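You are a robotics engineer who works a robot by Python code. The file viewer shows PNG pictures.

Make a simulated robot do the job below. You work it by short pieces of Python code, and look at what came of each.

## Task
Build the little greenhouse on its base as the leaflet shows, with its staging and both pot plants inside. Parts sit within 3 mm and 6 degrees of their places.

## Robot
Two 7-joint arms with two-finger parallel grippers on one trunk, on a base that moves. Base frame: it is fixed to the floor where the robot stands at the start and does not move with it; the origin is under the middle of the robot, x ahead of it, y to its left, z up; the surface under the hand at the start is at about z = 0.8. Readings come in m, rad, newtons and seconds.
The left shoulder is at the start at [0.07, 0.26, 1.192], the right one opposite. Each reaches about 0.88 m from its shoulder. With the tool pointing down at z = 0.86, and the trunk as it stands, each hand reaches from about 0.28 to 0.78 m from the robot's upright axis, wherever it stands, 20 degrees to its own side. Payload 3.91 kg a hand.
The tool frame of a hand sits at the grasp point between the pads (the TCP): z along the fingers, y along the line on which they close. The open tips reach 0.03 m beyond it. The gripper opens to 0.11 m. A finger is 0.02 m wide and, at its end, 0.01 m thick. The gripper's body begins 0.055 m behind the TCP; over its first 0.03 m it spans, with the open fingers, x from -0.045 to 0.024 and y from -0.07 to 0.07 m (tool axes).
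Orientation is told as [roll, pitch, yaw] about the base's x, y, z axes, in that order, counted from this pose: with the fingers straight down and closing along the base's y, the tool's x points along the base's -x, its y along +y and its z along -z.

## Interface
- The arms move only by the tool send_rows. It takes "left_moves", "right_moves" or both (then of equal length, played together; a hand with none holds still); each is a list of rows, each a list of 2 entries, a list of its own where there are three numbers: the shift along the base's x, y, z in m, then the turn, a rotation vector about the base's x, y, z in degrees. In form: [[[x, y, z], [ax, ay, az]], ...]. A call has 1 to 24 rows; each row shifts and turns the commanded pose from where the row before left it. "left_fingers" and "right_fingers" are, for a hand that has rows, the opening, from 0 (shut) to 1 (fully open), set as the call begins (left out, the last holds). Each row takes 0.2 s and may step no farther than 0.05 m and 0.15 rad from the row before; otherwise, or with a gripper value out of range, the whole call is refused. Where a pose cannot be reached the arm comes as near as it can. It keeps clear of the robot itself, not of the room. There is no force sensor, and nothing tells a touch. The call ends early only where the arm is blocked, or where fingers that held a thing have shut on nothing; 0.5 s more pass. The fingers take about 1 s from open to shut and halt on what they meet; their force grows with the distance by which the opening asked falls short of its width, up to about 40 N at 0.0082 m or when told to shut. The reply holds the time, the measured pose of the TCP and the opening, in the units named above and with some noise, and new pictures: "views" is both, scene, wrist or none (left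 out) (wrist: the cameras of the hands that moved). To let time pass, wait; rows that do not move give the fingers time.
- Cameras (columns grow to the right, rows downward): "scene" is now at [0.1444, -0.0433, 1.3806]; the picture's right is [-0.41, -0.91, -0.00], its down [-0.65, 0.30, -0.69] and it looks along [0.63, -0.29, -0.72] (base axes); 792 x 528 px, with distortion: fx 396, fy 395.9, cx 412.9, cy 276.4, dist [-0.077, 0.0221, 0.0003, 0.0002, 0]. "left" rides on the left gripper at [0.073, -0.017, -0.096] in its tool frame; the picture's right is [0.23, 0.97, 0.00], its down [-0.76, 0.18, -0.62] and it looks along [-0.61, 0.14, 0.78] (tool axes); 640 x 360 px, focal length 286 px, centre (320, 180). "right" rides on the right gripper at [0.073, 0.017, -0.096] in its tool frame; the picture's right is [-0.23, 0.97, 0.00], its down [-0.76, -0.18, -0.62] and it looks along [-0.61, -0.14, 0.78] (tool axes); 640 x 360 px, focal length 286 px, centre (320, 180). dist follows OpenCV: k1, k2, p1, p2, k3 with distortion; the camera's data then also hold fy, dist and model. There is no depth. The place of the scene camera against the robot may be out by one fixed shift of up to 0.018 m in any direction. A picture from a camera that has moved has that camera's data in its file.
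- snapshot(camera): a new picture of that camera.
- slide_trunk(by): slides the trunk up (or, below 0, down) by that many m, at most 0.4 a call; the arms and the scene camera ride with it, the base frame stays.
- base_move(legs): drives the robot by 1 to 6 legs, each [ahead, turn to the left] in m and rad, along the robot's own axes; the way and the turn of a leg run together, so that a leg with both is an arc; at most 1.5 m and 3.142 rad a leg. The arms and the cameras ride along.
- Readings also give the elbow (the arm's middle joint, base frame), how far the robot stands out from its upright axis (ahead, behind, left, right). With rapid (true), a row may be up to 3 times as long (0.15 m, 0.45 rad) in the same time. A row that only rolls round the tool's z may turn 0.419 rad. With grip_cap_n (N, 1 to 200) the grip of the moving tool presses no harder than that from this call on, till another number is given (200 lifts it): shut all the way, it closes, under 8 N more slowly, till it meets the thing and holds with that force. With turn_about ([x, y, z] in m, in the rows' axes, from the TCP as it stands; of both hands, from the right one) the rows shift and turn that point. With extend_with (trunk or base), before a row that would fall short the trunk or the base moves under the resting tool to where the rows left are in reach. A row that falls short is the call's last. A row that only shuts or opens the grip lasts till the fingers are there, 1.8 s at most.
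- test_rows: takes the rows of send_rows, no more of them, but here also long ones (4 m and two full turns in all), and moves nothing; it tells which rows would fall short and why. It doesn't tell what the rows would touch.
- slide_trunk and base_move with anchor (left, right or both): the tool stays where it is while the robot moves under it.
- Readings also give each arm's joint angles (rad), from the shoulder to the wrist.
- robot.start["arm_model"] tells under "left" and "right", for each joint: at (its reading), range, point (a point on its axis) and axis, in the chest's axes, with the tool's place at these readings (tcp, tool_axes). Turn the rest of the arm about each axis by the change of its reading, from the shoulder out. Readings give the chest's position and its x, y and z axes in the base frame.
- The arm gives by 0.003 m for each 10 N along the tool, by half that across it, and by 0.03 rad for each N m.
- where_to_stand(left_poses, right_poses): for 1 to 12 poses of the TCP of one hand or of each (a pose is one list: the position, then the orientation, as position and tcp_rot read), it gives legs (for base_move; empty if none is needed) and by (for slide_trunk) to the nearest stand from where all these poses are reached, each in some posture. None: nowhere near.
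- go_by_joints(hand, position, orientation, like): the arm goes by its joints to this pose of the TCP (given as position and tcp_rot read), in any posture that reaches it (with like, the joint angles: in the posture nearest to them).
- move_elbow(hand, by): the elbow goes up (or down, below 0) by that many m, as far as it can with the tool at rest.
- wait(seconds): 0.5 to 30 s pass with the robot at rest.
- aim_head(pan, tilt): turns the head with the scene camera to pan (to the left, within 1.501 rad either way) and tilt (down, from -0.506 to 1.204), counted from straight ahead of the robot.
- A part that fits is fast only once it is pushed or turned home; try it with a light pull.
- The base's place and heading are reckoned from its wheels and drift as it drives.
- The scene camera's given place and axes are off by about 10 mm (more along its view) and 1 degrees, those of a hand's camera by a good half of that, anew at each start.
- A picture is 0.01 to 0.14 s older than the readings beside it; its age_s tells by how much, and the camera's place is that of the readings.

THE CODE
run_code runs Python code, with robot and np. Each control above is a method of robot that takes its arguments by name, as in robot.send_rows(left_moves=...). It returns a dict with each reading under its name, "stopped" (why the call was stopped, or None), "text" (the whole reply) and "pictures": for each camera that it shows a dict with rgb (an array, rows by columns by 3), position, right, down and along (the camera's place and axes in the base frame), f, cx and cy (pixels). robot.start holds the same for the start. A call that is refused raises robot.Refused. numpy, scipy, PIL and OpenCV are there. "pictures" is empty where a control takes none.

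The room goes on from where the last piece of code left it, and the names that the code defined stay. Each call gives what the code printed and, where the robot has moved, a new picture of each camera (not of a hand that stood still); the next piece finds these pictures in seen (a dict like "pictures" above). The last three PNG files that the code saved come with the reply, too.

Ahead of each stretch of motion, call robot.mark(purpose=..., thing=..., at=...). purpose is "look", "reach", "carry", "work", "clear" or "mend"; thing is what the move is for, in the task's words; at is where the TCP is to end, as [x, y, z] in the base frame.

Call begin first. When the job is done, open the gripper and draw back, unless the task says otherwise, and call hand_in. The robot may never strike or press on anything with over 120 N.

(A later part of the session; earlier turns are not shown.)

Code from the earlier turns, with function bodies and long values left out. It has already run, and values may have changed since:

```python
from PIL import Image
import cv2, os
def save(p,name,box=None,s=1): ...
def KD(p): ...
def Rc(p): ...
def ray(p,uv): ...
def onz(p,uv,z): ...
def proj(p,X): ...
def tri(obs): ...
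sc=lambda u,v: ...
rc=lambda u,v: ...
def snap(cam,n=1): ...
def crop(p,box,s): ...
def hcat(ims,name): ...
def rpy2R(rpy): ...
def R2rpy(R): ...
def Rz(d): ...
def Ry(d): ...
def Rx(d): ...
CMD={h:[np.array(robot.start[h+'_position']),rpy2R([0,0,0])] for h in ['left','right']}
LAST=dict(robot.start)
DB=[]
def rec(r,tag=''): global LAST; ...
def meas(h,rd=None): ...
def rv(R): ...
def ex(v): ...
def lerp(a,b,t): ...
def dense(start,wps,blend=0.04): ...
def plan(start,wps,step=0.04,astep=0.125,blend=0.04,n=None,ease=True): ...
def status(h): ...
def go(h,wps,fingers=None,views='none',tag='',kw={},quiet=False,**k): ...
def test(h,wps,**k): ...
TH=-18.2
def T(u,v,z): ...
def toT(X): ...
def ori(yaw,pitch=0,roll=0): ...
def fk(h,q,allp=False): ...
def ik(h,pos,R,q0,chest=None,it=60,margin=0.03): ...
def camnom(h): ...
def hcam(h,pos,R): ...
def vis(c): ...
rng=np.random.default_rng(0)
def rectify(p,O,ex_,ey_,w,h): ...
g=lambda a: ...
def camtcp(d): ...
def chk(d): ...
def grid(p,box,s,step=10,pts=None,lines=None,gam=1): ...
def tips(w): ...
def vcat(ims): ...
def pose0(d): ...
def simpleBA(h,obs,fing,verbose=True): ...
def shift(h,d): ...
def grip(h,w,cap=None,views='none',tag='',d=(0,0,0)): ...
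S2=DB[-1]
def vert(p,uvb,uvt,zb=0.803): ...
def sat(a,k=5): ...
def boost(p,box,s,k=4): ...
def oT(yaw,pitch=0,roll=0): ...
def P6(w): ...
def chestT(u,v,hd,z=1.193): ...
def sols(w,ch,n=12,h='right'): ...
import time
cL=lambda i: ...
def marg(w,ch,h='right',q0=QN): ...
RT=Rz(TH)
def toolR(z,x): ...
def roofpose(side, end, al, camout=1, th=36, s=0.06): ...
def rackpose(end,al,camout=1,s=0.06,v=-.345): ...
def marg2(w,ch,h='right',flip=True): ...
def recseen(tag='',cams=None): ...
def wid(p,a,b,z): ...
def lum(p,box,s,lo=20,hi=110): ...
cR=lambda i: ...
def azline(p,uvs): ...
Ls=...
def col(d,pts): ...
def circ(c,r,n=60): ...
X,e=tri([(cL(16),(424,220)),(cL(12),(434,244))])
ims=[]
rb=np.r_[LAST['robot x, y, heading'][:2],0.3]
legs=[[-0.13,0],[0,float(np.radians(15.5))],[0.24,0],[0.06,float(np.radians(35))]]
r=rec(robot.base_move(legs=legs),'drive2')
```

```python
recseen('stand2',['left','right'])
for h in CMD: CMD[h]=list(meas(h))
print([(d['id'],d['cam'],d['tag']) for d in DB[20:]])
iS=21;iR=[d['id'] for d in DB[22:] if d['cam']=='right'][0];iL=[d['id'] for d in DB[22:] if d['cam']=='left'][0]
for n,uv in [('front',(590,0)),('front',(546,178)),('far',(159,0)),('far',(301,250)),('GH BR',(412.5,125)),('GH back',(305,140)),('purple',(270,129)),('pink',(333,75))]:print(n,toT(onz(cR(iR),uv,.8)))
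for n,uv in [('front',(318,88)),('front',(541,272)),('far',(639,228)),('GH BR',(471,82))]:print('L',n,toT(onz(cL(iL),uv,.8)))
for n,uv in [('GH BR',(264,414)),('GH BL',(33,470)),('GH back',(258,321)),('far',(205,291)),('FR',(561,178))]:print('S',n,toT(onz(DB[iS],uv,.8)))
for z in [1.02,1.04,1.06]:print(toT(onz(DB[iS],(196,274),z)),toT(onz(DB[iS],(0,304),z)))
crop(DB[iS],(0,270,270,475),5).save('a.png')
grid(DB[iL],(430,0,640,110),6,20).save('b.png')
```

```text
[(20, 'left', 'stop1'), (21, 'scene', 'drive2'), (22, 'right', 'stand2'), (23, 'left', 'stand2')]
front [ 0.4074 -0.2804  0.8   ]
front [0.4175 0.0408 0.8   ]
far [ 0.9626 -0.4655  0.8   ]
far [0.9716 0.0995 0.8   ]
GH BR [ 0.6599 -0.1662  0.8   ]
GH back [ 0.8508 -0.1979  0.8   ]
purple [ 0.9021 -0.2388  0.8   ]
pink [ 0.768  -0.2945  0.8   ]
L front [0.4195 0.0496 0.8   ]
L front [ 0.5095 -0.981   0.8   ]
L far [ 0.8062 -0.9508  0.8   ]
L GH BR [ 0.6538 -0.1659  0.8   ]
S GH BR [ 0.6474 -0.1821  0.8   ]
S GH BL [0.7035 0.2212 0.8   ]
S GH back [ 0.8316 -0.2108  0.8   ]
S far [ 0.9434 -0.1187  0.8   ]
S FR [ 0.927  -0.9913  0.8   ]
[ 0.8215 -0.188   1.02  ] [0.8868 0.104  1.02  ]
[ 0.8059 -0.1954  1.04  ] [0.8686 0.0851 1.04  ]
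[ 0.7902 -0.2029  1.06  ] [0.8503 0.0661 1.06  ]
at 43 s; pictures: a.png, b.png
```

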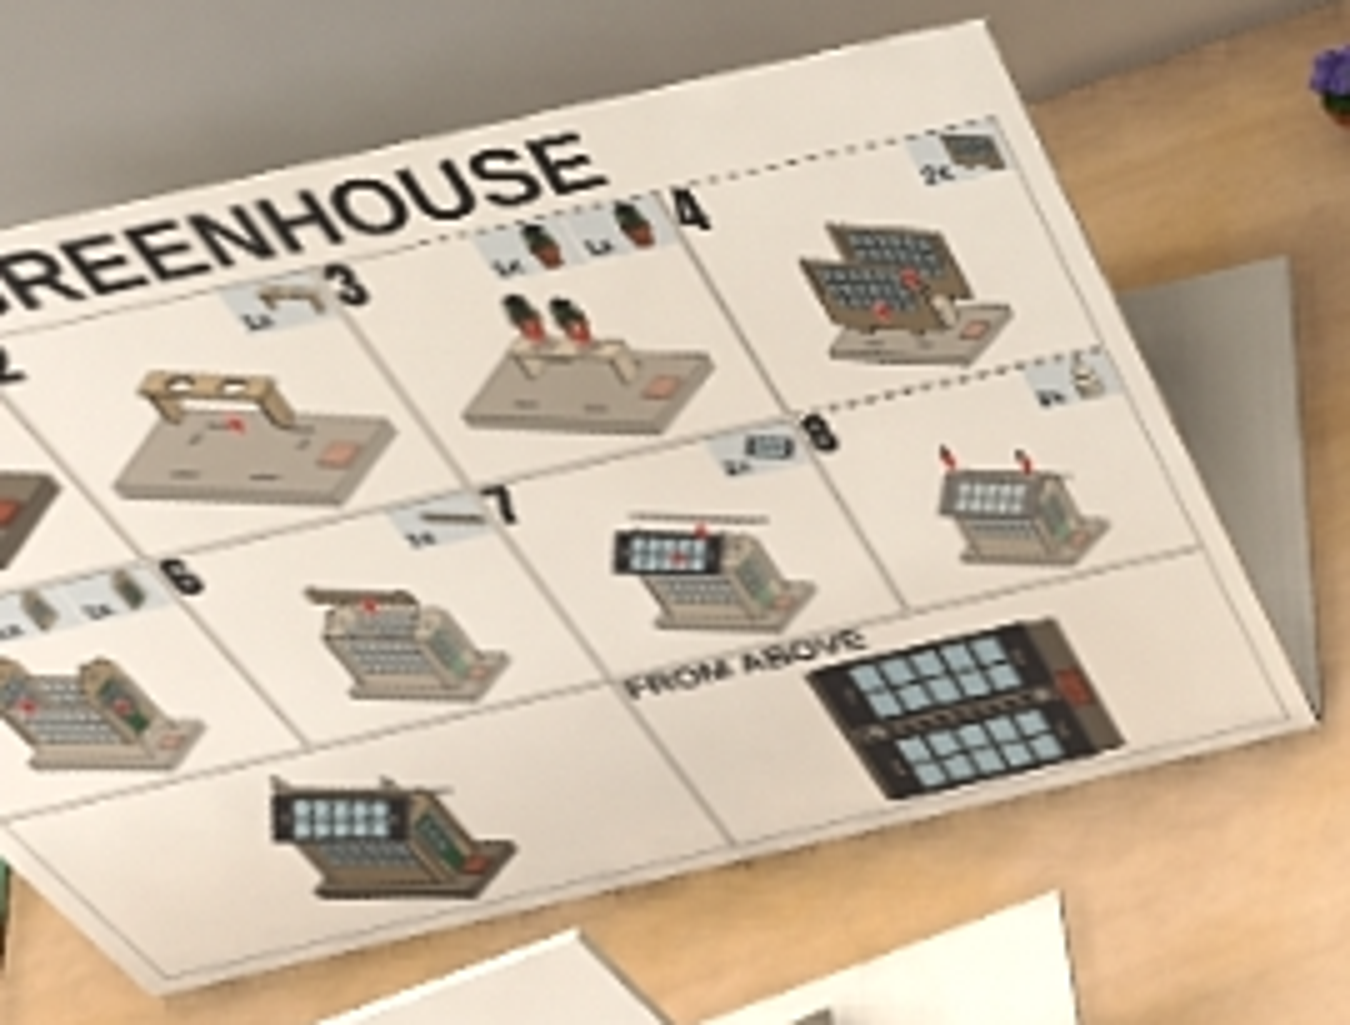

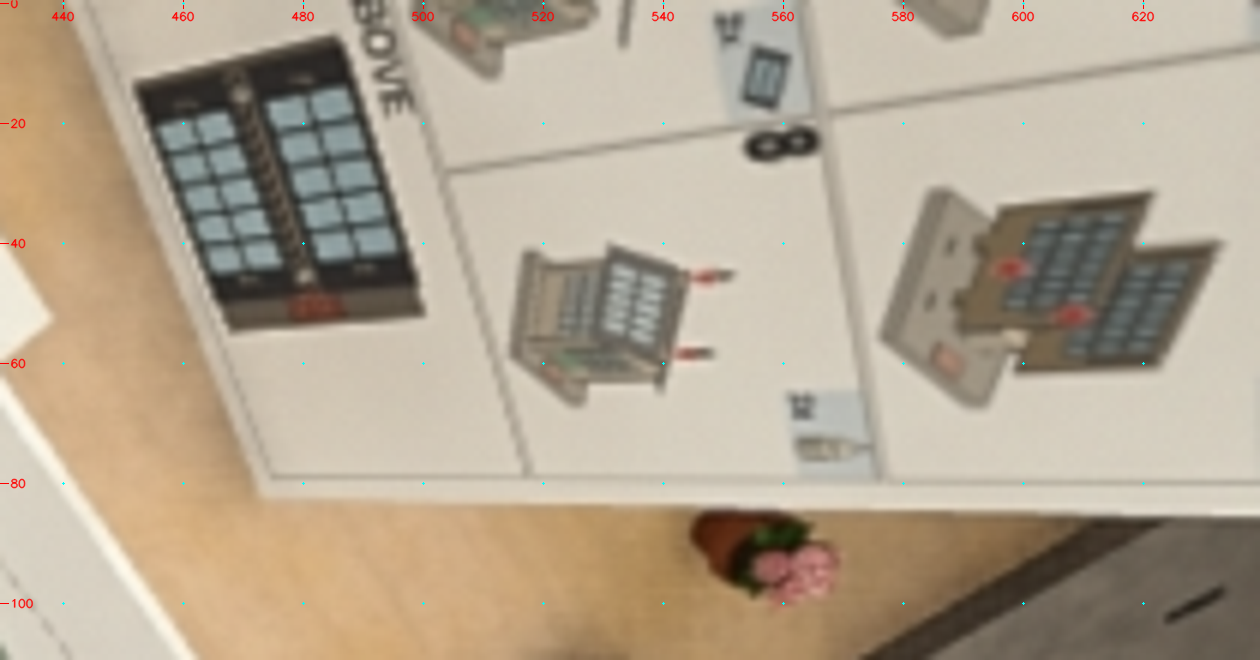

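```python
def boxpts(x,y,z,n=4): return np.array([[a,b,c] for a in np.linspace(*x,n) for b in np.linspace(*y,n) for c in np.linspace(*z,n)])
def handpts(h,w):
    s=1 if h=='left' else -1;t,Rh=camnom(h)
    P=[boxpts((-.01,.01),(sg*w/2,sg*(w/2+.016)),(-.055,.03),4) for sg in(1,-1)]
    P+=[boxpts((-.045,.024),(-.07,.07),(-.1,-.055),6),boxpts((-.022,.022),(-.022,.022),(-.04,.003),3)@Rh.T+t]
    P+=[circ((0,0,z),r,12) for z,r in[(-.11,.045),(-.15,.06),(-.19,.065),(-.24,.05)]]
    return np.vstack(P)
LO=np.array([.657,-.166,.8]);Lb=Rz(-9)@[1,0,0];Lw=Rz(-9)@[0,1,0];Ls_=Lb*.5+np.array([0,0,.866]);Ln=np.cross(Ls_,Lw)
def dleaf(Pt,O=LO,s=Ls_,w=Lw):
    d=Pt-O;return np.linalg.norm(d-np.outer(np.clip(d@s,0,.308),s)-np.outer(np.clip(d@w,0,.42),w),axis=1).min()
def onleaf(p,uv,off=0):
    o,d=ray(p,uv);o=toT(o)+off;d=toT(d);return o+d*((LO-o)@Ln)/(d@Ln)
off=np.array([.014,.014,0])
Q=np.array([onleaf(DB[21],uv,off) for uv in[(107.5,316.5),(126,312),(102.5,330),(112,331)]]);print(Q,(Q-LO)@Ls_,Ln)
mR=np.ones((360,640),np.uint8)
cv2.fillPoly(mR,[np.array([(10,360),(66,280),(150,185),(190,146),(208,146),(222,175),(180,268),(483,220),(427,135),(427,93),(452,90),(500,118),(575,195),(640,250),(640,360)])],0)
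mRe=cv2.erode(np.pad(mR,1),np.ones((41,41),np.uint8))[1:-1,1:-1]
HP=handpts('right',.11);QB=Q@RT.T
def score(x):
    w=(T(*x[:3]),oT(*x[3:]));c=hcam('right',*w)
    if ((QB-c['position'])@c['along']).min()<.03:return -1
    uv=proj(c,QB)
    if uv.min()<0 or uv[:,0].max()>639 or uv[:,1].max()>359 or not mRe[uv[:,1].astype(int),uv[:,0].astype(int)].all():return -1
    Pt=toT(HP@w[1].T+w[0])
    if dleaf(Pt)<.025 or Pt[:,0].max()>.94 or dleaf(Pt,np.array([.44,-.06,.8]),np.array([.5,0,.866]),np.array([0,1.,0]))<.04:return -1
    a=proj(c,QB+RT@Ls_*.001)-uv;b=proj(c,QB+RT@Lw*.001)-uv
    return np.sqrt(np.abs(a[:,0]*b[:,1]-a[:,1]*b[:,0])).mean()
lo=np.array([.68,-.16,1.0,30,-50,-50]);hi=np.array([.9,.08,1.15,130,50,50]);res=[]
for i in range(40000):
    x=rng.uniform(lo,hi);s=score(x)
    if s>0:res.append((s,x))
res.sort(key=lambda a:-a[0]);n=0
for s,x in res[:300]:
    q,e=ik('right',T(*x[:3]),oT(*x[3:]),LAST['right_joint angles'],margin=.1)
    if e<1e-3 and q[3]>.4:
        print(round(s,2),x.round(3),q.round(2));n+=1
        if n>9:break
```

```text
[[ 0.8088 -0.0449  1.0269]
 [ 0.8051 -0.0718  1.0278]
 [ 0.8017 -0.0262  1.0096]
 [ 0.7974 -0.0371  1.0053]] [0.262  0.263  0.242  0.2371] [-0.8553  0.1355  0.5   ]
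2.08 [ 0.717 -0.016  1.076 45.294 48.703 28.501] [ 1.4  -0.1  -1.84  1.55 -0.36 -0.47  2.11]
1.98 [ 0.715 -0.049  1.071 99.964 36.64  12.604] [ 1.55 -0.17 -1.88  1.26 -0.64  0.32  1.56]
1.97 [  0.706  -0.051   1.08  109.908  43.423 -12.927] [ 1.53 -0.08 -1.87  1.6  -0.5  -0.25  1.53]
1.86 [ 0.727 -0.025  1.084 69.495 46.682 -8.167] [ 1.61 -0.29 -1.94  1.55 -0.71 -0.65  2.34]
1.86 [ 0.717 -0.034  1.145 31.711 46.784 40.681] [ 1.48 -0.02 -1.74  1.72 -0.41 -0.52  2.31]
1.86 [ 0.71  -0.056  1.089 97.88  47.561  2.042] [ 1.5  -0.02 -1.83  1.57 -0.48 -0.09  1.6 ]
1.86 [ 0.724 -0.017  1.097 62.007 28.595 16.623] [ 1.63 -0.27 -1.84  1.29 -0.75  0.03  2.26]
1.82 [ 0.739 -0.035  1.109 64.525 35.783 29.87 ] [ 1.54 -0.1  -1.77  1.32 -0.59  0.19  2.01]
1.82 [  0.774  -0.048   1.085  89.021  33.48  -49.17 ] [ 1.09 -0.3  -1.39  1.37 -1.01 -1.48  1.46]
1.81 [ 0.716 -0.044  1.1   76.333 23.129 34.706] [ 1.58 -0.25 -1.85  1.03 -0.76  0.65  1.88]
at 43 s; pictures: none, as the robot has not moved
```

```python
from scipy.optimize import differential_evolution
def fmask(h,w,er=0):
    m=np.ones((360,640),np.uint8);c=hcam(h,np.zeros(3),np.eye(3))
    for sg in(1,-1):
        for P in [boxpts((-.0105,.0105),(sg*w/2,sg*(w/2+.0115)),(0,.0305),2),boxpts((-.0115,.0115),(sg*w/2,sg*(w/2+.0155)),(-.055,.008),2),boxpts((-.014,.014),(sg*(w/2+.002),sg*(w/2+.02)),(-.06,-.036),2)]:
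            cv2.fillConvexPoly(m,cv2.convexHull(proj(c,P).round().astype(np.int32)),0)
    body={'right':[(10,360),(66,286),(565,210),(640,300),(640,360)],'left':[(0,360),(0,330),(28,298),(103,208),(568,275),(640,350),(640,360)]}[h]
    cv2.fillPoly(m,[np.array(body)],0)
    if er: m=cv2.erode(np.pad(m,1),np.ones((2*er+1,)*2,np.uint8))[1:-1,1:-1]
    return m
mRe=fmask('right',.06,14);HP=handpts('right',.06)
def cost(x):
    w=(T(*x[:3]),oT(*x[3:]));c=hcam('right',*w);pen=0
    if ((QB-c['position'])@c['along']).min()<.03:return 50
    uv=proj(c,QB);cl=np.clip(uv,0,[639,359]);pen+=(np.abs(uv-cl).sum()+DT[cl[:,1].astype(int),cl[:,0].astype(int)].sum())*.02
    Pt=toT(HP@w[1].T+w[0]);pen+=200*(max(0,.02-dleaf(Pt))+max(0,Pt[:,0].max()-.945))
    a=proj(c,QB+RT@Ls_*.001)-uv;b=proj(c,QB+RT@Lw*.001)-uv
    s=min(6,np.sqrt(np.abs(a[:,0]*b[:,1]-a[:,1]*b[:,0])).mean())
    if (toT(c['position'])-LO)@Ln<0.03:pen+=10
    if pen-s<-2:
        q,e=ik('right',*w,LAST['right_joint angles'],margin=.1,it=15);pen+=min(e*50,s-2)
    return pen-s
DT=cv2.distanceTransform(1-mRe,cv2.DIST_L2,3)
for yr in [(0,60),(60,130)]:
    s=differential_evolution(cost,[(.68,.92),(-.16,.1),(1.0,1.17),yr,(-50,70),(-60,60)],maxiter=45,popsize=12,seed=1,polish=False)
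    x=s.x;print(s.fun,x.round(3),ik('right',T(*x[:3]),oT(*x[3:]),LAST['right_joint angles'],margin=.1));test('right',[(T(*x[:3]),oT(*x[3:]))])
```

```text
-3.040736063839779 [ 0.76  -0.01   1.087 29.147 67.906 39.506] (array([ 1.2518, -0.0428, -1.9   ,  1.5162,  0.1767, -0.6002,  1.6541]), np.float64(5.181167533241231e-06))
12 every row is in reach
-2.0 [  0.721  -0.044   1.064 119.213  -6.575  32.636] (array([ 1.5247, -0.3014, -1.6627,  1.0206, -1.3661,  0.3807,  1.192 ]), np.float64(0.12185229991260109))
10 right hand would fall short: row 6, 7, 8, 9, 10 (row 6: joint 2 at its end (1 is at the shoulder); short by 0.007 m and 0.017 rad; no clear posture reaches the last pose from here; with extend_with the robot looks for a place from which the rows are in reach)
at 43 s; pictures: scene
```

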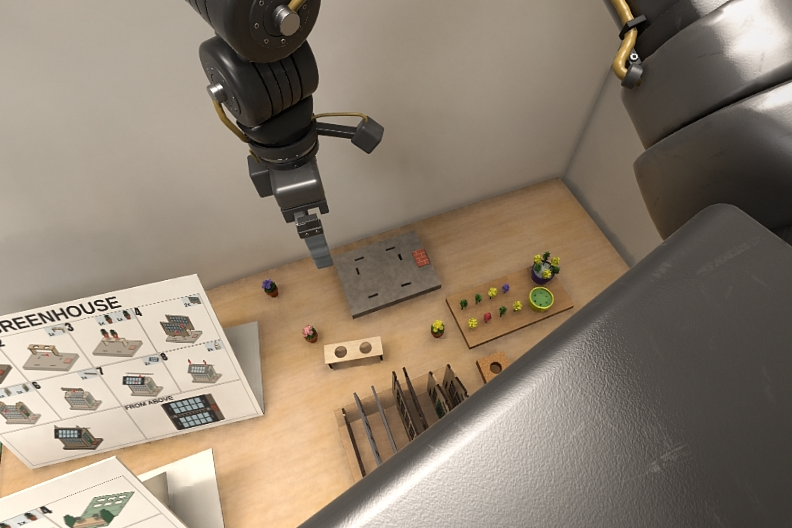

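```python
w=(T(.757,-.01,1.089),oT(29.1,67.9,39.5));print(toT(w[1][:,2]),toT(w[0]-.19*w[1][:,2]))
mid=lerp(CMD['right'],w,.6);mid=(mid[0]+T(-.04,0,.01),mid[1])
rows,P=plan(CMD['right'],[mid,w],blend=.1)
cl=[]
for p_,R in P:
    Pt=toT(HP@R.T+p_);cl.append((dleaf(Pt),dleaf(Pt,np.array([.435,-.065,.8]),np.array([.5,0,.866]),np.array([0,1.,0]))))
cl=np.array(cl);print(cl.T.round(3))
r=test('right',[mid,w],blend=.1)
if cl.min()>.018 and 'every row' in r['text']:
    robot.mark(purpose='look',thing='pot plants on the leaflet',at=w[0].tolist())
    r=go('right',[mid,w],blend=.1,fingers=.06,views='both',tag='leaf close')
    d=DB[-1];uv=proj(cR(d['id']),QB);print(uv);x,y=uv.mean(0).astype(int)
    crop(d,(max(0,x-110),max(0,y-110),min(640,x+110),y+110),6).save('a.png')
```

```text
[ 0.3153  0.9035 -0.2903] [ 0.6971 -0.1817  1.1442]
[[0.188 0.168 0.135 0.104 0.077 0.057 0.046 0.047 0.046 0.042 0.036 0.029 0.026]
 [0.317 0.302 0.269 0.234 0.2   0.169 0.143 0.122 0.109 0.105 0.089 0.083 0.079]]
12 every row is in reach
right pos [ 0.7163 -0.2477  1.0896] rpy [ 39.1 -68.   11. ] open 0.06 err mm [ 0.3 -1.8  0.6] deg [-0.14 -0.14 -0.29] t 46.3
[[100.3364 107.2584]
 [ 15.0427 132.7142]
 [125.2802  45.4672]
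 [ 92.7363  31.8428]]
at 46 s; pictures: scene, right, a.png
```

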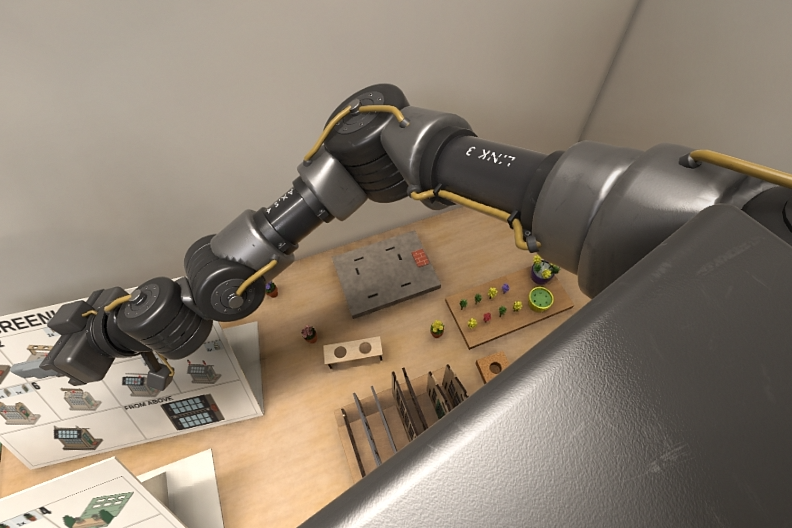

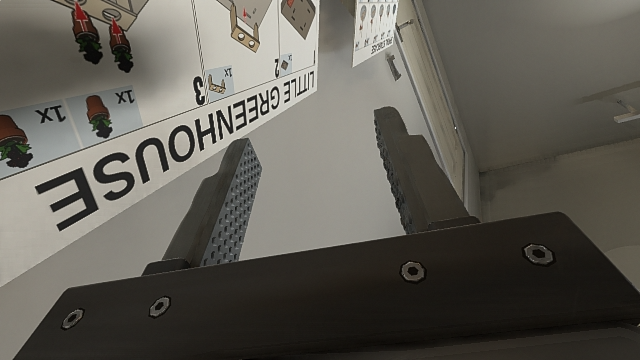

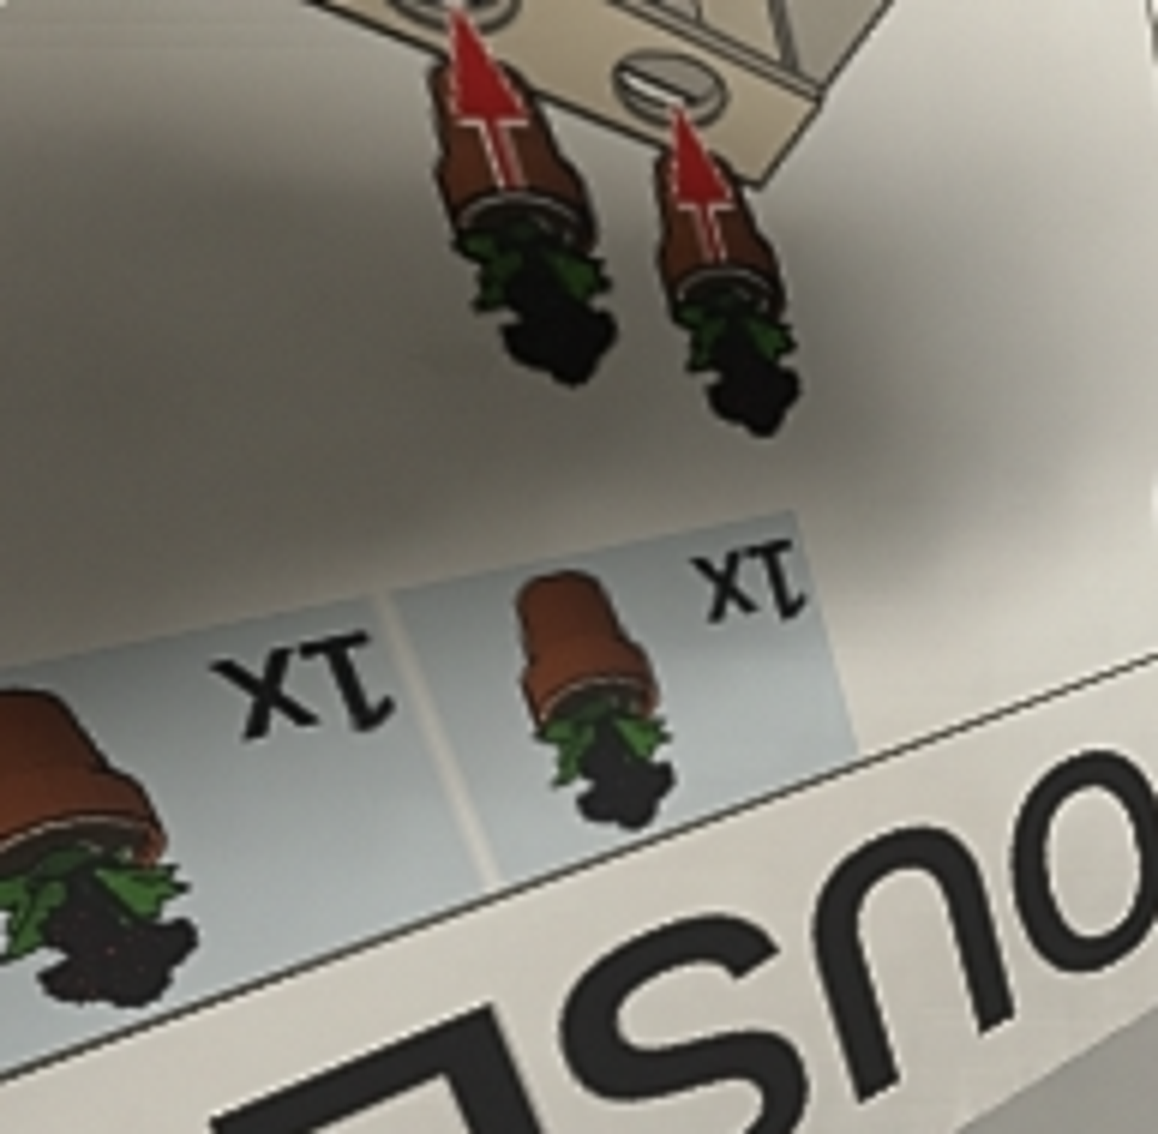

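```python
d=DB[-1]
hcat([lum(d,(2,142,36,172),20,10,80),lum(d,(92,117,116,142),24,10,80)],'a.png')
hcat([lum(d,(80,40,106,68),22,0,50),lum(d,(114,50,136,76),24,0,50)],'b.png')
def specks(a,box,k=6):
    b=a[box[1]:box[3],box[0]:box[2]].astype(float);g=b.mean(2);m=cv2.erode((cv2.medianBlur(g.astype(np.uint8),3)<np.median(g[g<60])+8).astype(np.uint8),np.ones((3,3),np.uint8))>0
    base=np.median(b[m],0);print('base',base,'sd',b[m].std(0))
    gg=np.where(m,g,0)
    for i in np.argsort(-gg.ravel())[:k]:
        y,x=np.unravel_index(i,g.shape);print((x+box[0],y+box[1]),(b[y,x]-base).round(1),'3x3',(b[y-1:y+2,x-1:x+2]-base).sum((0,1)).round(1))
specks(d['rgb'],(2,142,36,172));specks(d['rgb'],(92,117,116,142))
print(np.abs(seen['right']['rgb'].astype(int)-d['rgb']).mean())
```

```text
base [37. 35. 34.] sd [4.1473 4.3646 3.9328]
(np.int64(20), np.int64(153)) [29. 38. 29.] 3x3 [25. 88. 27.]
(np.int64(18), np.int64(158)) [31. 23. 24.] 3x3 [56. 14. 23.]
(np.int64(6), np.int64(144)) [13. 19. 12.] 3x3 [14. 67. -3.]
(np.int64(21), np.int64(153)) [10. 18.  9.] 3x3 [18. 88. 13.]
(np.int64(23), np.int64(161)) [11. 10. 10.] 3x3 [14. 12. 16.]
(np.int64(13), np.int64(163)) [12. 10.  9.] 3x3 [27.  7.  4.]
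base [39. 39. 38.] sd [4.5686 4.9033 4.3267]
(np.int64(102), np.int64(117)) [20. 23. 15.] 3x3 [0. 0. 0.]
(np.int64(92), np.int64(117)) [30. 14.  5.] 3x3 [0. 0. 0.]
(np.int64(104), np.int64(126)) [14. 18. 12.] 3x3 [ -2.  40. -14.]
(np.int64(99), np.int64(118)) [ 7. 17.  2.] 3x3 [ 27. 105. -10.]
(np.int64(98), np.int64(118)) [ 7. 17.  2.] 3x3 [ 30. 106.  -7.]
(np.int64(100), np.int64(117)) [ 7. 15.  2.] 3x3 [0. 0. 0.]
8.265335648148149
at 46 s; pictures: a.png, b.png
```

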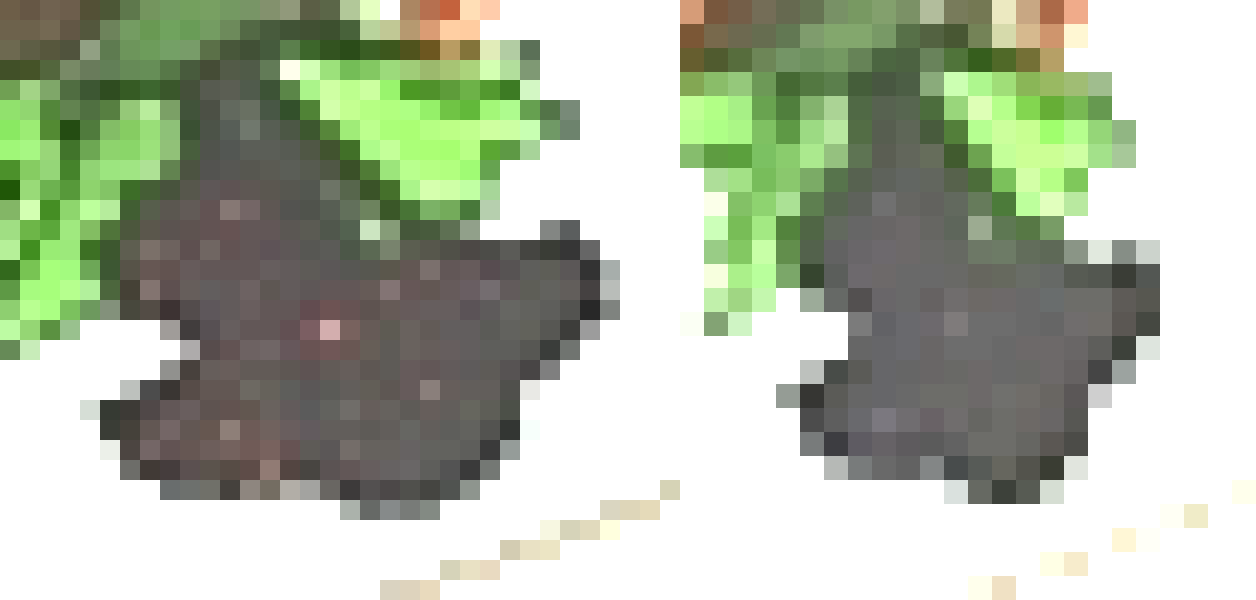

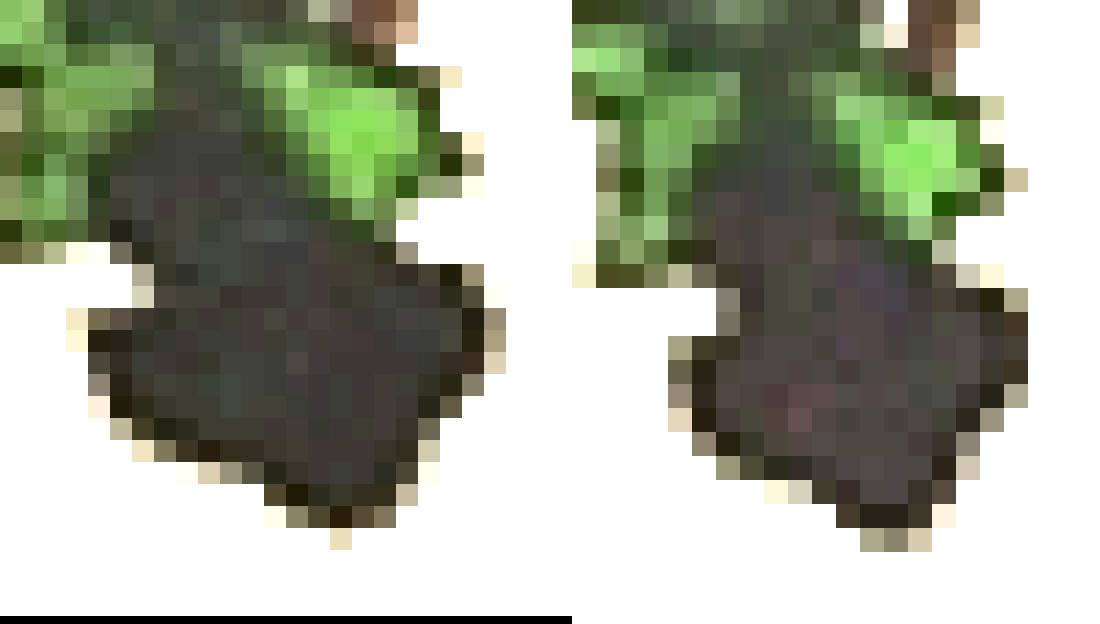

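```python
fr=[d['rgb'],seen['right']['rgb']]
for i in range(10):
    time.sleep(0.15)
    a=robot.snapshot(camera='right')['pictures']['right']['rgb']
    if all(np.any(a!=b) for b in fr): fr.append(a)
print(len(fr),[round(float(np.abs(a.astype(int)-fr[-1]).mean()),2) for a in fr])
def avgshow(fr):
    A=np.mean(fr,0);ims=[]
    for box,s in [((2,142,36,172),20),((92,117,116,142),24),((80,40,106,68),22),((114,50,136,76),24)]:
        b=A[box[1]:box[3],box[0]:box[2]];g=b.mean(2);base=np.median(b[g<np.percentile(g,25)],0);b=b-base;m=b.mean(2,keepdims=True)
        ims.append(Image.fromarray(np.clip(70+6*m+14*(b-m),0,255).astype(np.uint8)).resize((b.shape[1]*s,b.shape[0]*s),Image.NEAREST))
    hcat(ims[:2],'a.png');hcat(ims[2:],'b.png');return A
A=avgshow(fr)
```

```text
12 [2.98, 5.34, 5.43, 1.27, 6.59, 6.08, 4.36, 1.99, 2.18, 4.07, 2.61, 0.0]
at 46 s; pictures: a.png, b.png
```

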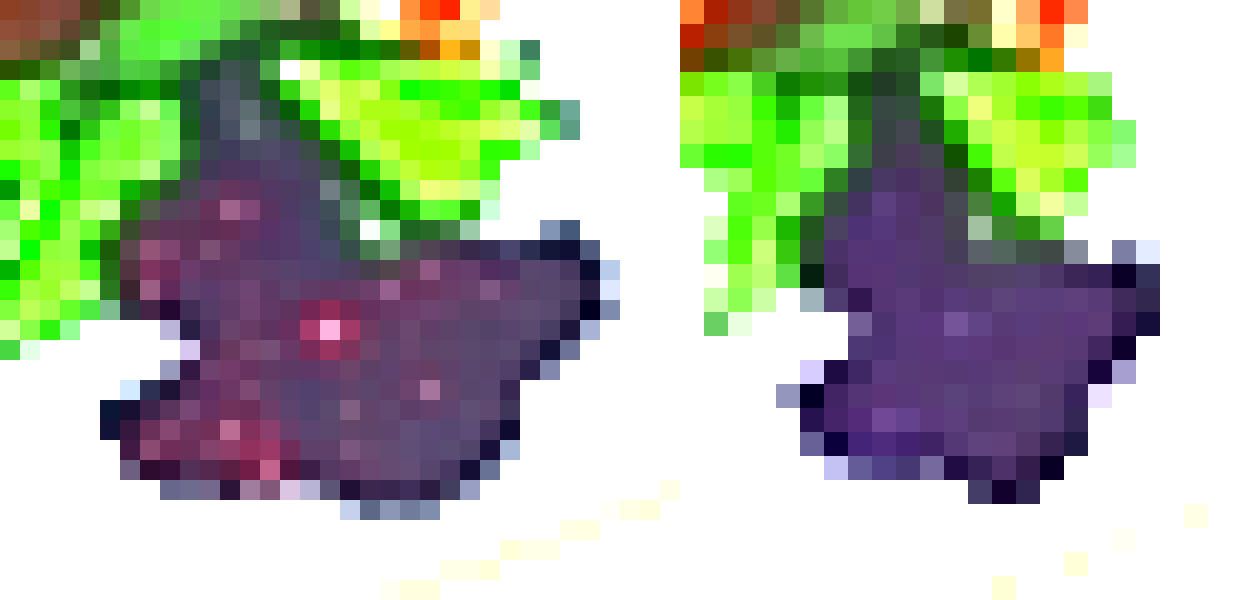

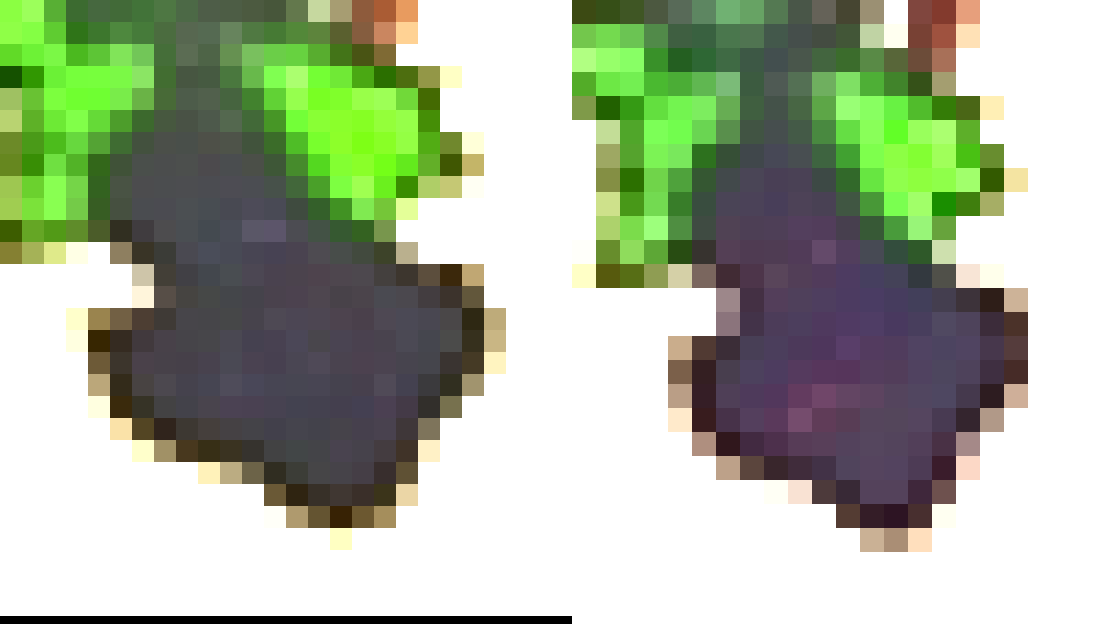

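```python
for i in range(60):
    time.sleep(0.05)
    a=robot.snapshot(camera='right')['pictures']['right']['rgb']
    if np.any(a!=fr[-1]): fr.append(a)
print(len(fr));A=np.mean(fr,0)
def spk(n,pts,bgbox,r=2):
    bg=A[bgbox[1]:bgbox[3],bgbox[0]:bgbox[2]].reshape(-1,3).mean(0)
    for x,y in pts: print(n,(x,y),'peak',(A[y,x]-bg).round(1),'sum3',(A[y-1:y+2,x-1:x+2]-bg).sum((0,1)).round(1),'sum5',(A[y-r:y+r+1,x-r:x+r+1]-bg).sum((0,1)).round(1),'bg',bg.round(1))
    return bg
b1=spk('icon2',[(18,158),(13,163),(13,152),(23,161)],(24,158,28,160))
b2=spk('icon1',[(103,130),(100,134),(100,125)],(106,131,108,133))
b3=spk('step door side',[(92,50),(90,57),(97,57)],(97,53,100,56))
b4=spk('step far side',[(123,67),(124,60),(125,66)],(128,63,131,66))
ims=[]
for box,s,bg in [((2,142,36,172),12,b1),((92,117,116,142),14,b2),((80,40,106,68),13,b3),((114,50,136,76),14,b4)]:
    b=A[box[1]:box[3],box[0]:box[2]]/bg-1;m=b.mean(2,keepdims=True)
    ims.append(Image.fromarray(np.clip(70+300*m+1200*(b-m),0,255).astype(np.uint8)).resize((b.shape[1]*s,b.shape[0]*s),Image.NEAREST))
hcat(ims,'a.png')
for n,dd,p_ in [('pink',DB[1],(331,157)),('purple',DB[1],(350,214)),('red',DB[19],(308,130))]:print(n,col(dd,[p_]))
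```

```text
72
icon2 (18, 158) peak [30.7 22.1 22.3] sum3 [60.3 10.9 13.4] sum5 [67.4 -6.2 -1.7] bg [35.3 34.5 33.8]
icon2 (13, 163) peak [12.4  8.2  8.2] sum3 [32.3 -1.  -0.2] sum5 [ 56.6 -19.2 -16.4] bg [35.3 34.5 33.8]
icon2 (13, 152) peak [8.9 5.8 5.9] sum3 [10.1 -8.8 -7.8] sum5 [-12.7 -37.6 -43.2] bg [35.3 34.5 33.8]
icon2 (23, 161) peak [10.9  8.6  8.9] sum3 [17.3  6.   8.1] sum5 [24.6 10.1 14.2] bg [35.3 34.5 33.8]
icon1 (103, 130) peak [4.9 4.5 5.7] sum3 [ 6.   4.4 11.8] sum5 [ 1.4  1.9 12.2] bg [38.2 37.6 37.2]
icon1 (100, 134) peak [3.6 3.3 5. ] sum3 [-3.9 -5.4  6.8] sum5 [-13.7  -6.6  12.7] bg [38.2 37.6 37.2]
icon1 (100, 125) peak [0.2 0.2 0.8] sum3 [-17.9 -12.  -15.9] sum5 [-44.9   1.7 -56.4] bg [38.2 37.6 37.2]
step door side (92, 50) peak [3.4 3.1 4. ] sum3 [ 7.8  7.7 10.3] sum5 [11.3 23.9 10. ] bg [12.  11.6 10.4]
step door side (90, 57) peak [1.5 1.1 1.8] sum3 [2.9 0.4 4.3] sum5 [ -6.6 -11.1  -6.3] bg [12.  11.6 10.4]
step door side (97, 57) peak [1.3 1.1 1.6] sum3 [-0.9 -3.2  0.4] sum5 [-4.2 -9.9 -6.3] bg [12.  11.6 10.4]
step far side (123, 67) peak [4.3 2.5 2.9] sum3 [10.6 -1.7  0.3] sum5 [  1.1 -23.7 -25.1] bg [13.9 13.6 12.5]
step far side (124, 60) peak [2.5 1.5 1.7] sum3 [-0.  -3.9 -4.3] sum5 [-11.   -3.9 -21.4] bg [13.9 13.6 12.5]
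step far side (125, 66) peak [2.3 0.9 1.1] sum3 [10.  -0.5  1.7] sum5 [18.9 -3.6  2.6] bg [13.9 13.6 12.5]
pink [193.6667 138.     129.5556]
purple [ 67.      55.3333 102.7778]
red [118.8889  45.7778  49.2222]
at 46 s; pictures: a.png
```

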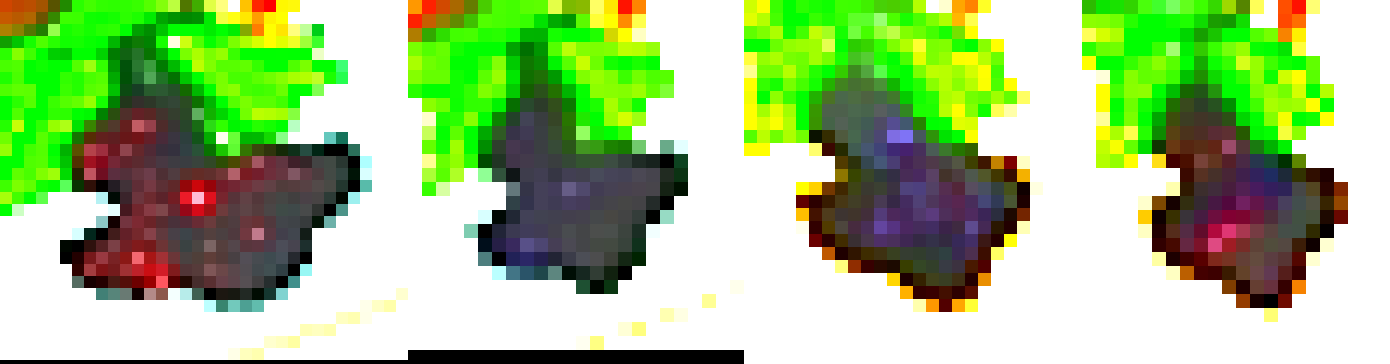

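```python
from scipy.ndimage import gaussian_filter as gf
Y=A@[.299,.587,.114]
def ratio(n,poly,ch):
    m=np.zeros(Y.shape,np.uint8);cv2.fillPoly(m,[np.array(poly)],1);m=m>0
    yy,xx=np.nonzero(m);C=A[...,ch]-A[...,1]
    for sg in [0.9,1.1,1.3]:
        Ys=gf(Y*m,sg)/np.maximum(gf(m*1.,sg),1e-6)
        M=np.c_[Ys[m],np.ones(m.sum()),xx,yy];c,*_=np.linalg.lstsq(M,C[m],rcond=None)
        print(n,sg,'chroma/luma',round(c[0],2),'res',round(np.std(M@c-C[m]),2),'mean chroma',round(C[m].mean(),2))
ratio('icon2',[(10,153),(13,151),(16,154),(19,156),(27,156),(26,160),(24,164),(17,164),(11,163),(14,160),(13,156),(10,155)],0)
ratio('icon1',[(99,126),(101,125),(103,128),(108,130),(106,134),(99,134),(101,131)],2)
ratio('step far',[(122,59),(124,59),(127,63),(130,64),(128,68),(122,67),(123,63)],0)
ratio('step door',[(88,49),(92,49),(95,54),(99,55),(96,61),(88,58),(90,54)],2)
def flower(d,box,fn,white):
    b=d['rgb'][box[1]:box[3],box[0]:box[2]].reshape(-1,3).astype(float);b=b[fn(b)];b=b[np.argsort(-b.sum(1))[:len(b)//2]].mean(0)/white*white.mean();D=b-37;return b.round(),round((D[0]-D[1])/(D@[.299,.587,.114]),2),round((D[2]-D[1])/(D@[.299,.587,.114]),2)
wh=col(S2,[(240,205)]);print(wh)
al=lambda b:np.ones(len(b),bool)
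print('pink',flower(S2,(328,268,335,275),al,wh),'red',flower(S2,(527,253,532,259),al,wh),'purple',flower(S2,(284,248,289,255),al,wh))
```

```text
icon2 0.9 chroma/luma 1.49 res 0.69 mean chroma 2.29
icon2 1.1 chroma/luma 2.04 res 0.63 mean chroma 2.29
icon2 1.3 chroma/luma 2.59 res 0.65 mean chroma 2.29
icon1 0.9 chroma/luma 1.04 res 0.29 mean chroma -0.04
icon1 1.1 chroma/luma 1.23 res 0.3 mean chroma -0.04
icon1 1.3 chroma/luma 1.34 res 0.32 mean chroma -0.04
step far 0.9 chroma/luma 0.65 res 0.31 mean chroma 0.92
step far 1.1 chroma/luma 0.74 res 0.32 mean chroma 0.92
step far 1.3 chroma/luma 0.83 res 0.33 mean chroma 0.92
step door 0.9 chroma/luma 0.43 res 0.21 mean chroma -0.85
step door 1.1 chroma/luma 0.49 res 0.21 mean chroma -0.85
step door 1.3 chroma/luma 0.56 res 0.22 mean chroma -0.85
[242.8889 232.4444 218.2222]
pink (array([206., 157., 147.]), np.float64(0.37), np.float64(-0.07)) red (array([140.,  60.,  60.]), np.float64(1.72), np.float64(0.01)) purple (array([100.,  86., 134.]), np.float64(0.24), np.float64(0.81))
at 46 s; pictures: none, as the robot has not moved
```

```python
w=(T(.715,-.37,1.03),oT(70))
mid2=(mid[0].copy(),mid[1]);m3=(T(.715,-.33,1.11),oT(70,8))
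rows,P=plan(CMD['right'],[mid2,m3,w],blend=.1)
print(np.round([dleaf(toT(HP@R.T+p_)) for p_,R in P],3))
def safego(h,wps,**k):
    kk={a:b for a,b in k.items() if a in('blend',)}
    r=test(h,wps,**kk)
    if 'every row' not in r['text']: raise RuntimeError('not in reach')
    return go(h,wps,**k)
robot.mark(purpose='reach',thing='staging',at=T(.715,-.362,.865).tolist())
r=safego('right',[mid2,m3,w],blend=.1,fingers=.06)
def look(h='right',tag='',n=5):
    ps=[]
    for i in range(n):
        time.sleep(0.06);ps.append(robot.snapshot(camera=h)['pictures'][h])
    p=dict(ps[-1]);p['rgb']=np.clip(np.mean([q['rgb'].astype(float) for q in ps],0)+.5,0,255).astype(np.uint8)
    rec({'pictures':{h:p}},tag)
    if h!='scene':chk(DB[-1])
    return DB[-1]
d=look(tag='stag1');print(LAST['right_joint angles'])
grid(d,(0,0,640,270),2.2,20).save('a.png')
```

```text
[0.026 0.03  0.037 0.043 0.047 0.049 0.049 0.056 0.076 0.104 0.136 0.155 0.155 0.158]
13 every row is in reach
right pos [ 0.5641 -0.5775  1.029 ] rpy [-0.2 -0.1 51.7] open 0.06 err mm [ 0.4 -2.7 -1. ] deg [-0.06 -0.17 -0.06] t 49.5
26 right cam-cmd [ 1.24 -3.32 -2.12] [ 0.02 -0.16  0.08] cam-meas [ 0.81 -0.63 -1.12]
[1.71, 0.211, -2.047, 2.1, -1.114, -0.103, 2.409]
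at 49 s; pictures: scene, right, a.png
```

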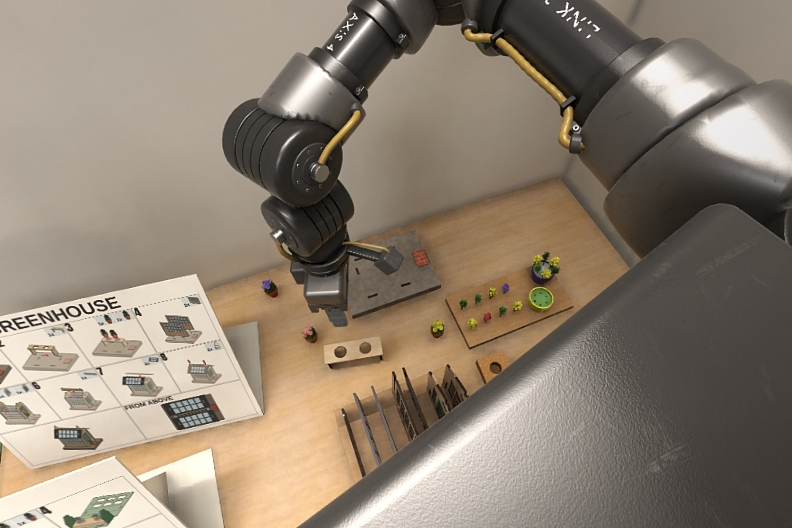

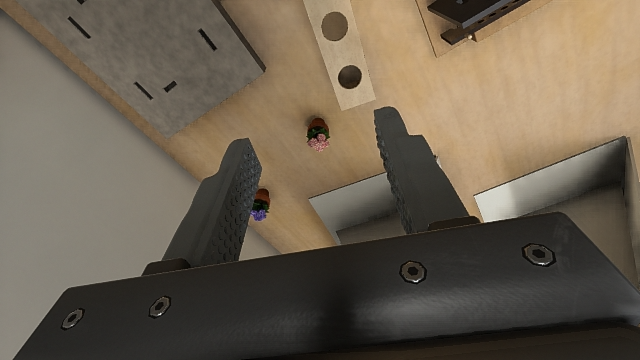

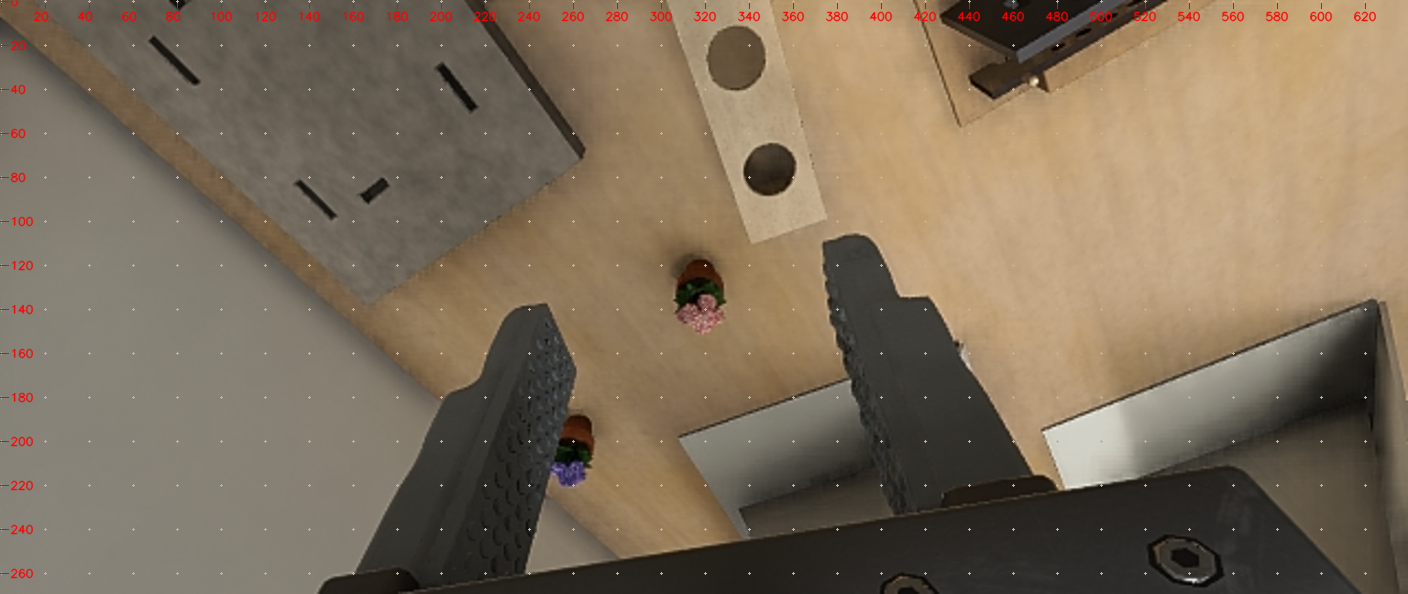

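```python
c0=hcam('right',np.zeros(3),np.eye(3));cols=[]
for d in [DB[22],DB[15],DB[26]]:
    uv=proj(c0,tips(d['rd']['right_opening']));print(uv.round(1).tolist());ims=[]
    for c in [uv[:2].mean(0),uv[2:].mean(0)]:
        x,y=c.astype(int);ims.append(grid(d,(x-25,y-30,x+25,y+30),9,pts=uv,gam=.7))
    cols.append(vcat(ims))
hcat(cols,'a.png')
c=cR(26)
for n,uv,z in [('FL slot',(134.5,82),.815),('',(151.5,98),.815),('FR slot',(68.5,17),.815),('',(89,37),.815),('NL slot',(199,29),.815),('',(214.5,49.5),.815),('stag slot',(164.5,90),.815),('',(175,82),.815),('cornerNL',(264,71),.815),('cornerFL',(166,138),.815),('stag',(340.5,110),.845),('',(375,98.5),.845),('hole',(349.5,76),.845),('hole',(334,26),.845),('edge',(301,0),.845),('edge',(348,0),.845)]:print(n,toT(onz(c,uv,z)))
print(tri([(c,(340.5,110)),(cR(22),(359,63))]),tri([(c,(264,71)),(cR(22),(306,19))]),tri([(c,(166,138)),(cR(22),(208,53))]))
hcat([grid(DB[26],(125,70,185,110),12),grid(S2,(345,258,410,305),10)],'b.png')
```

```text
[[211.2, 145.6], [227.7, 175.6], [432.0, 98.8], [431.6, 136.0]]
[[211.2, 145.6], [227.7, 175.6], [432.0, 98.8], [431.6, 136.0]]
[[257.3, 135.8], [270.6, 167.3], [377.2, 110.4], [381.4, 145.8]]
FL slot [ 0.9058 -0.4533  0.815 ]
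 [ 0.9058 -0.4316  0.815 ]
FR slot [ 0.9033 -0.5261  0.815 ]
 [ 0.9039 -0.5056  0.815 ]
NL slot [ 0.8069 -0.4507  0.815 ]
 [ 0.8081 -0.4291  0.815 ]
stag slot [ 0.8858 -0.4295  0.815 ]
 [ 0.8688 -0.4291  0.815 ]
cornerNL [ 0.7799 -0.385   0.815 ]
cornerFL [ 0.9351 -0.3888  0.815 ]
stag [ 0.7287 -0.3152  0.845 ]
 [ 0.6929 -0.3068  0.845 ]
hole [ 0.7034 -0.3408  0.845 ]
hole [ 0.6933 -0.3861  0.845 ]
edge [ 0.7062 -0.4177  0.845 ]
edge [ 0.6734 -0.3963  0.845 ]
(array([ 0.5917, -0.5281,  0.8516]), [0.0011, 0.0011]) (array([ 0.6213, -0.6085,  0.8139]), [0.0009, 0.0009]) (array([ 0.7572, -0.6592,  0.8267]), [0.0008, 0.0008])
at 49 s; pictures: a.png, b.png
```

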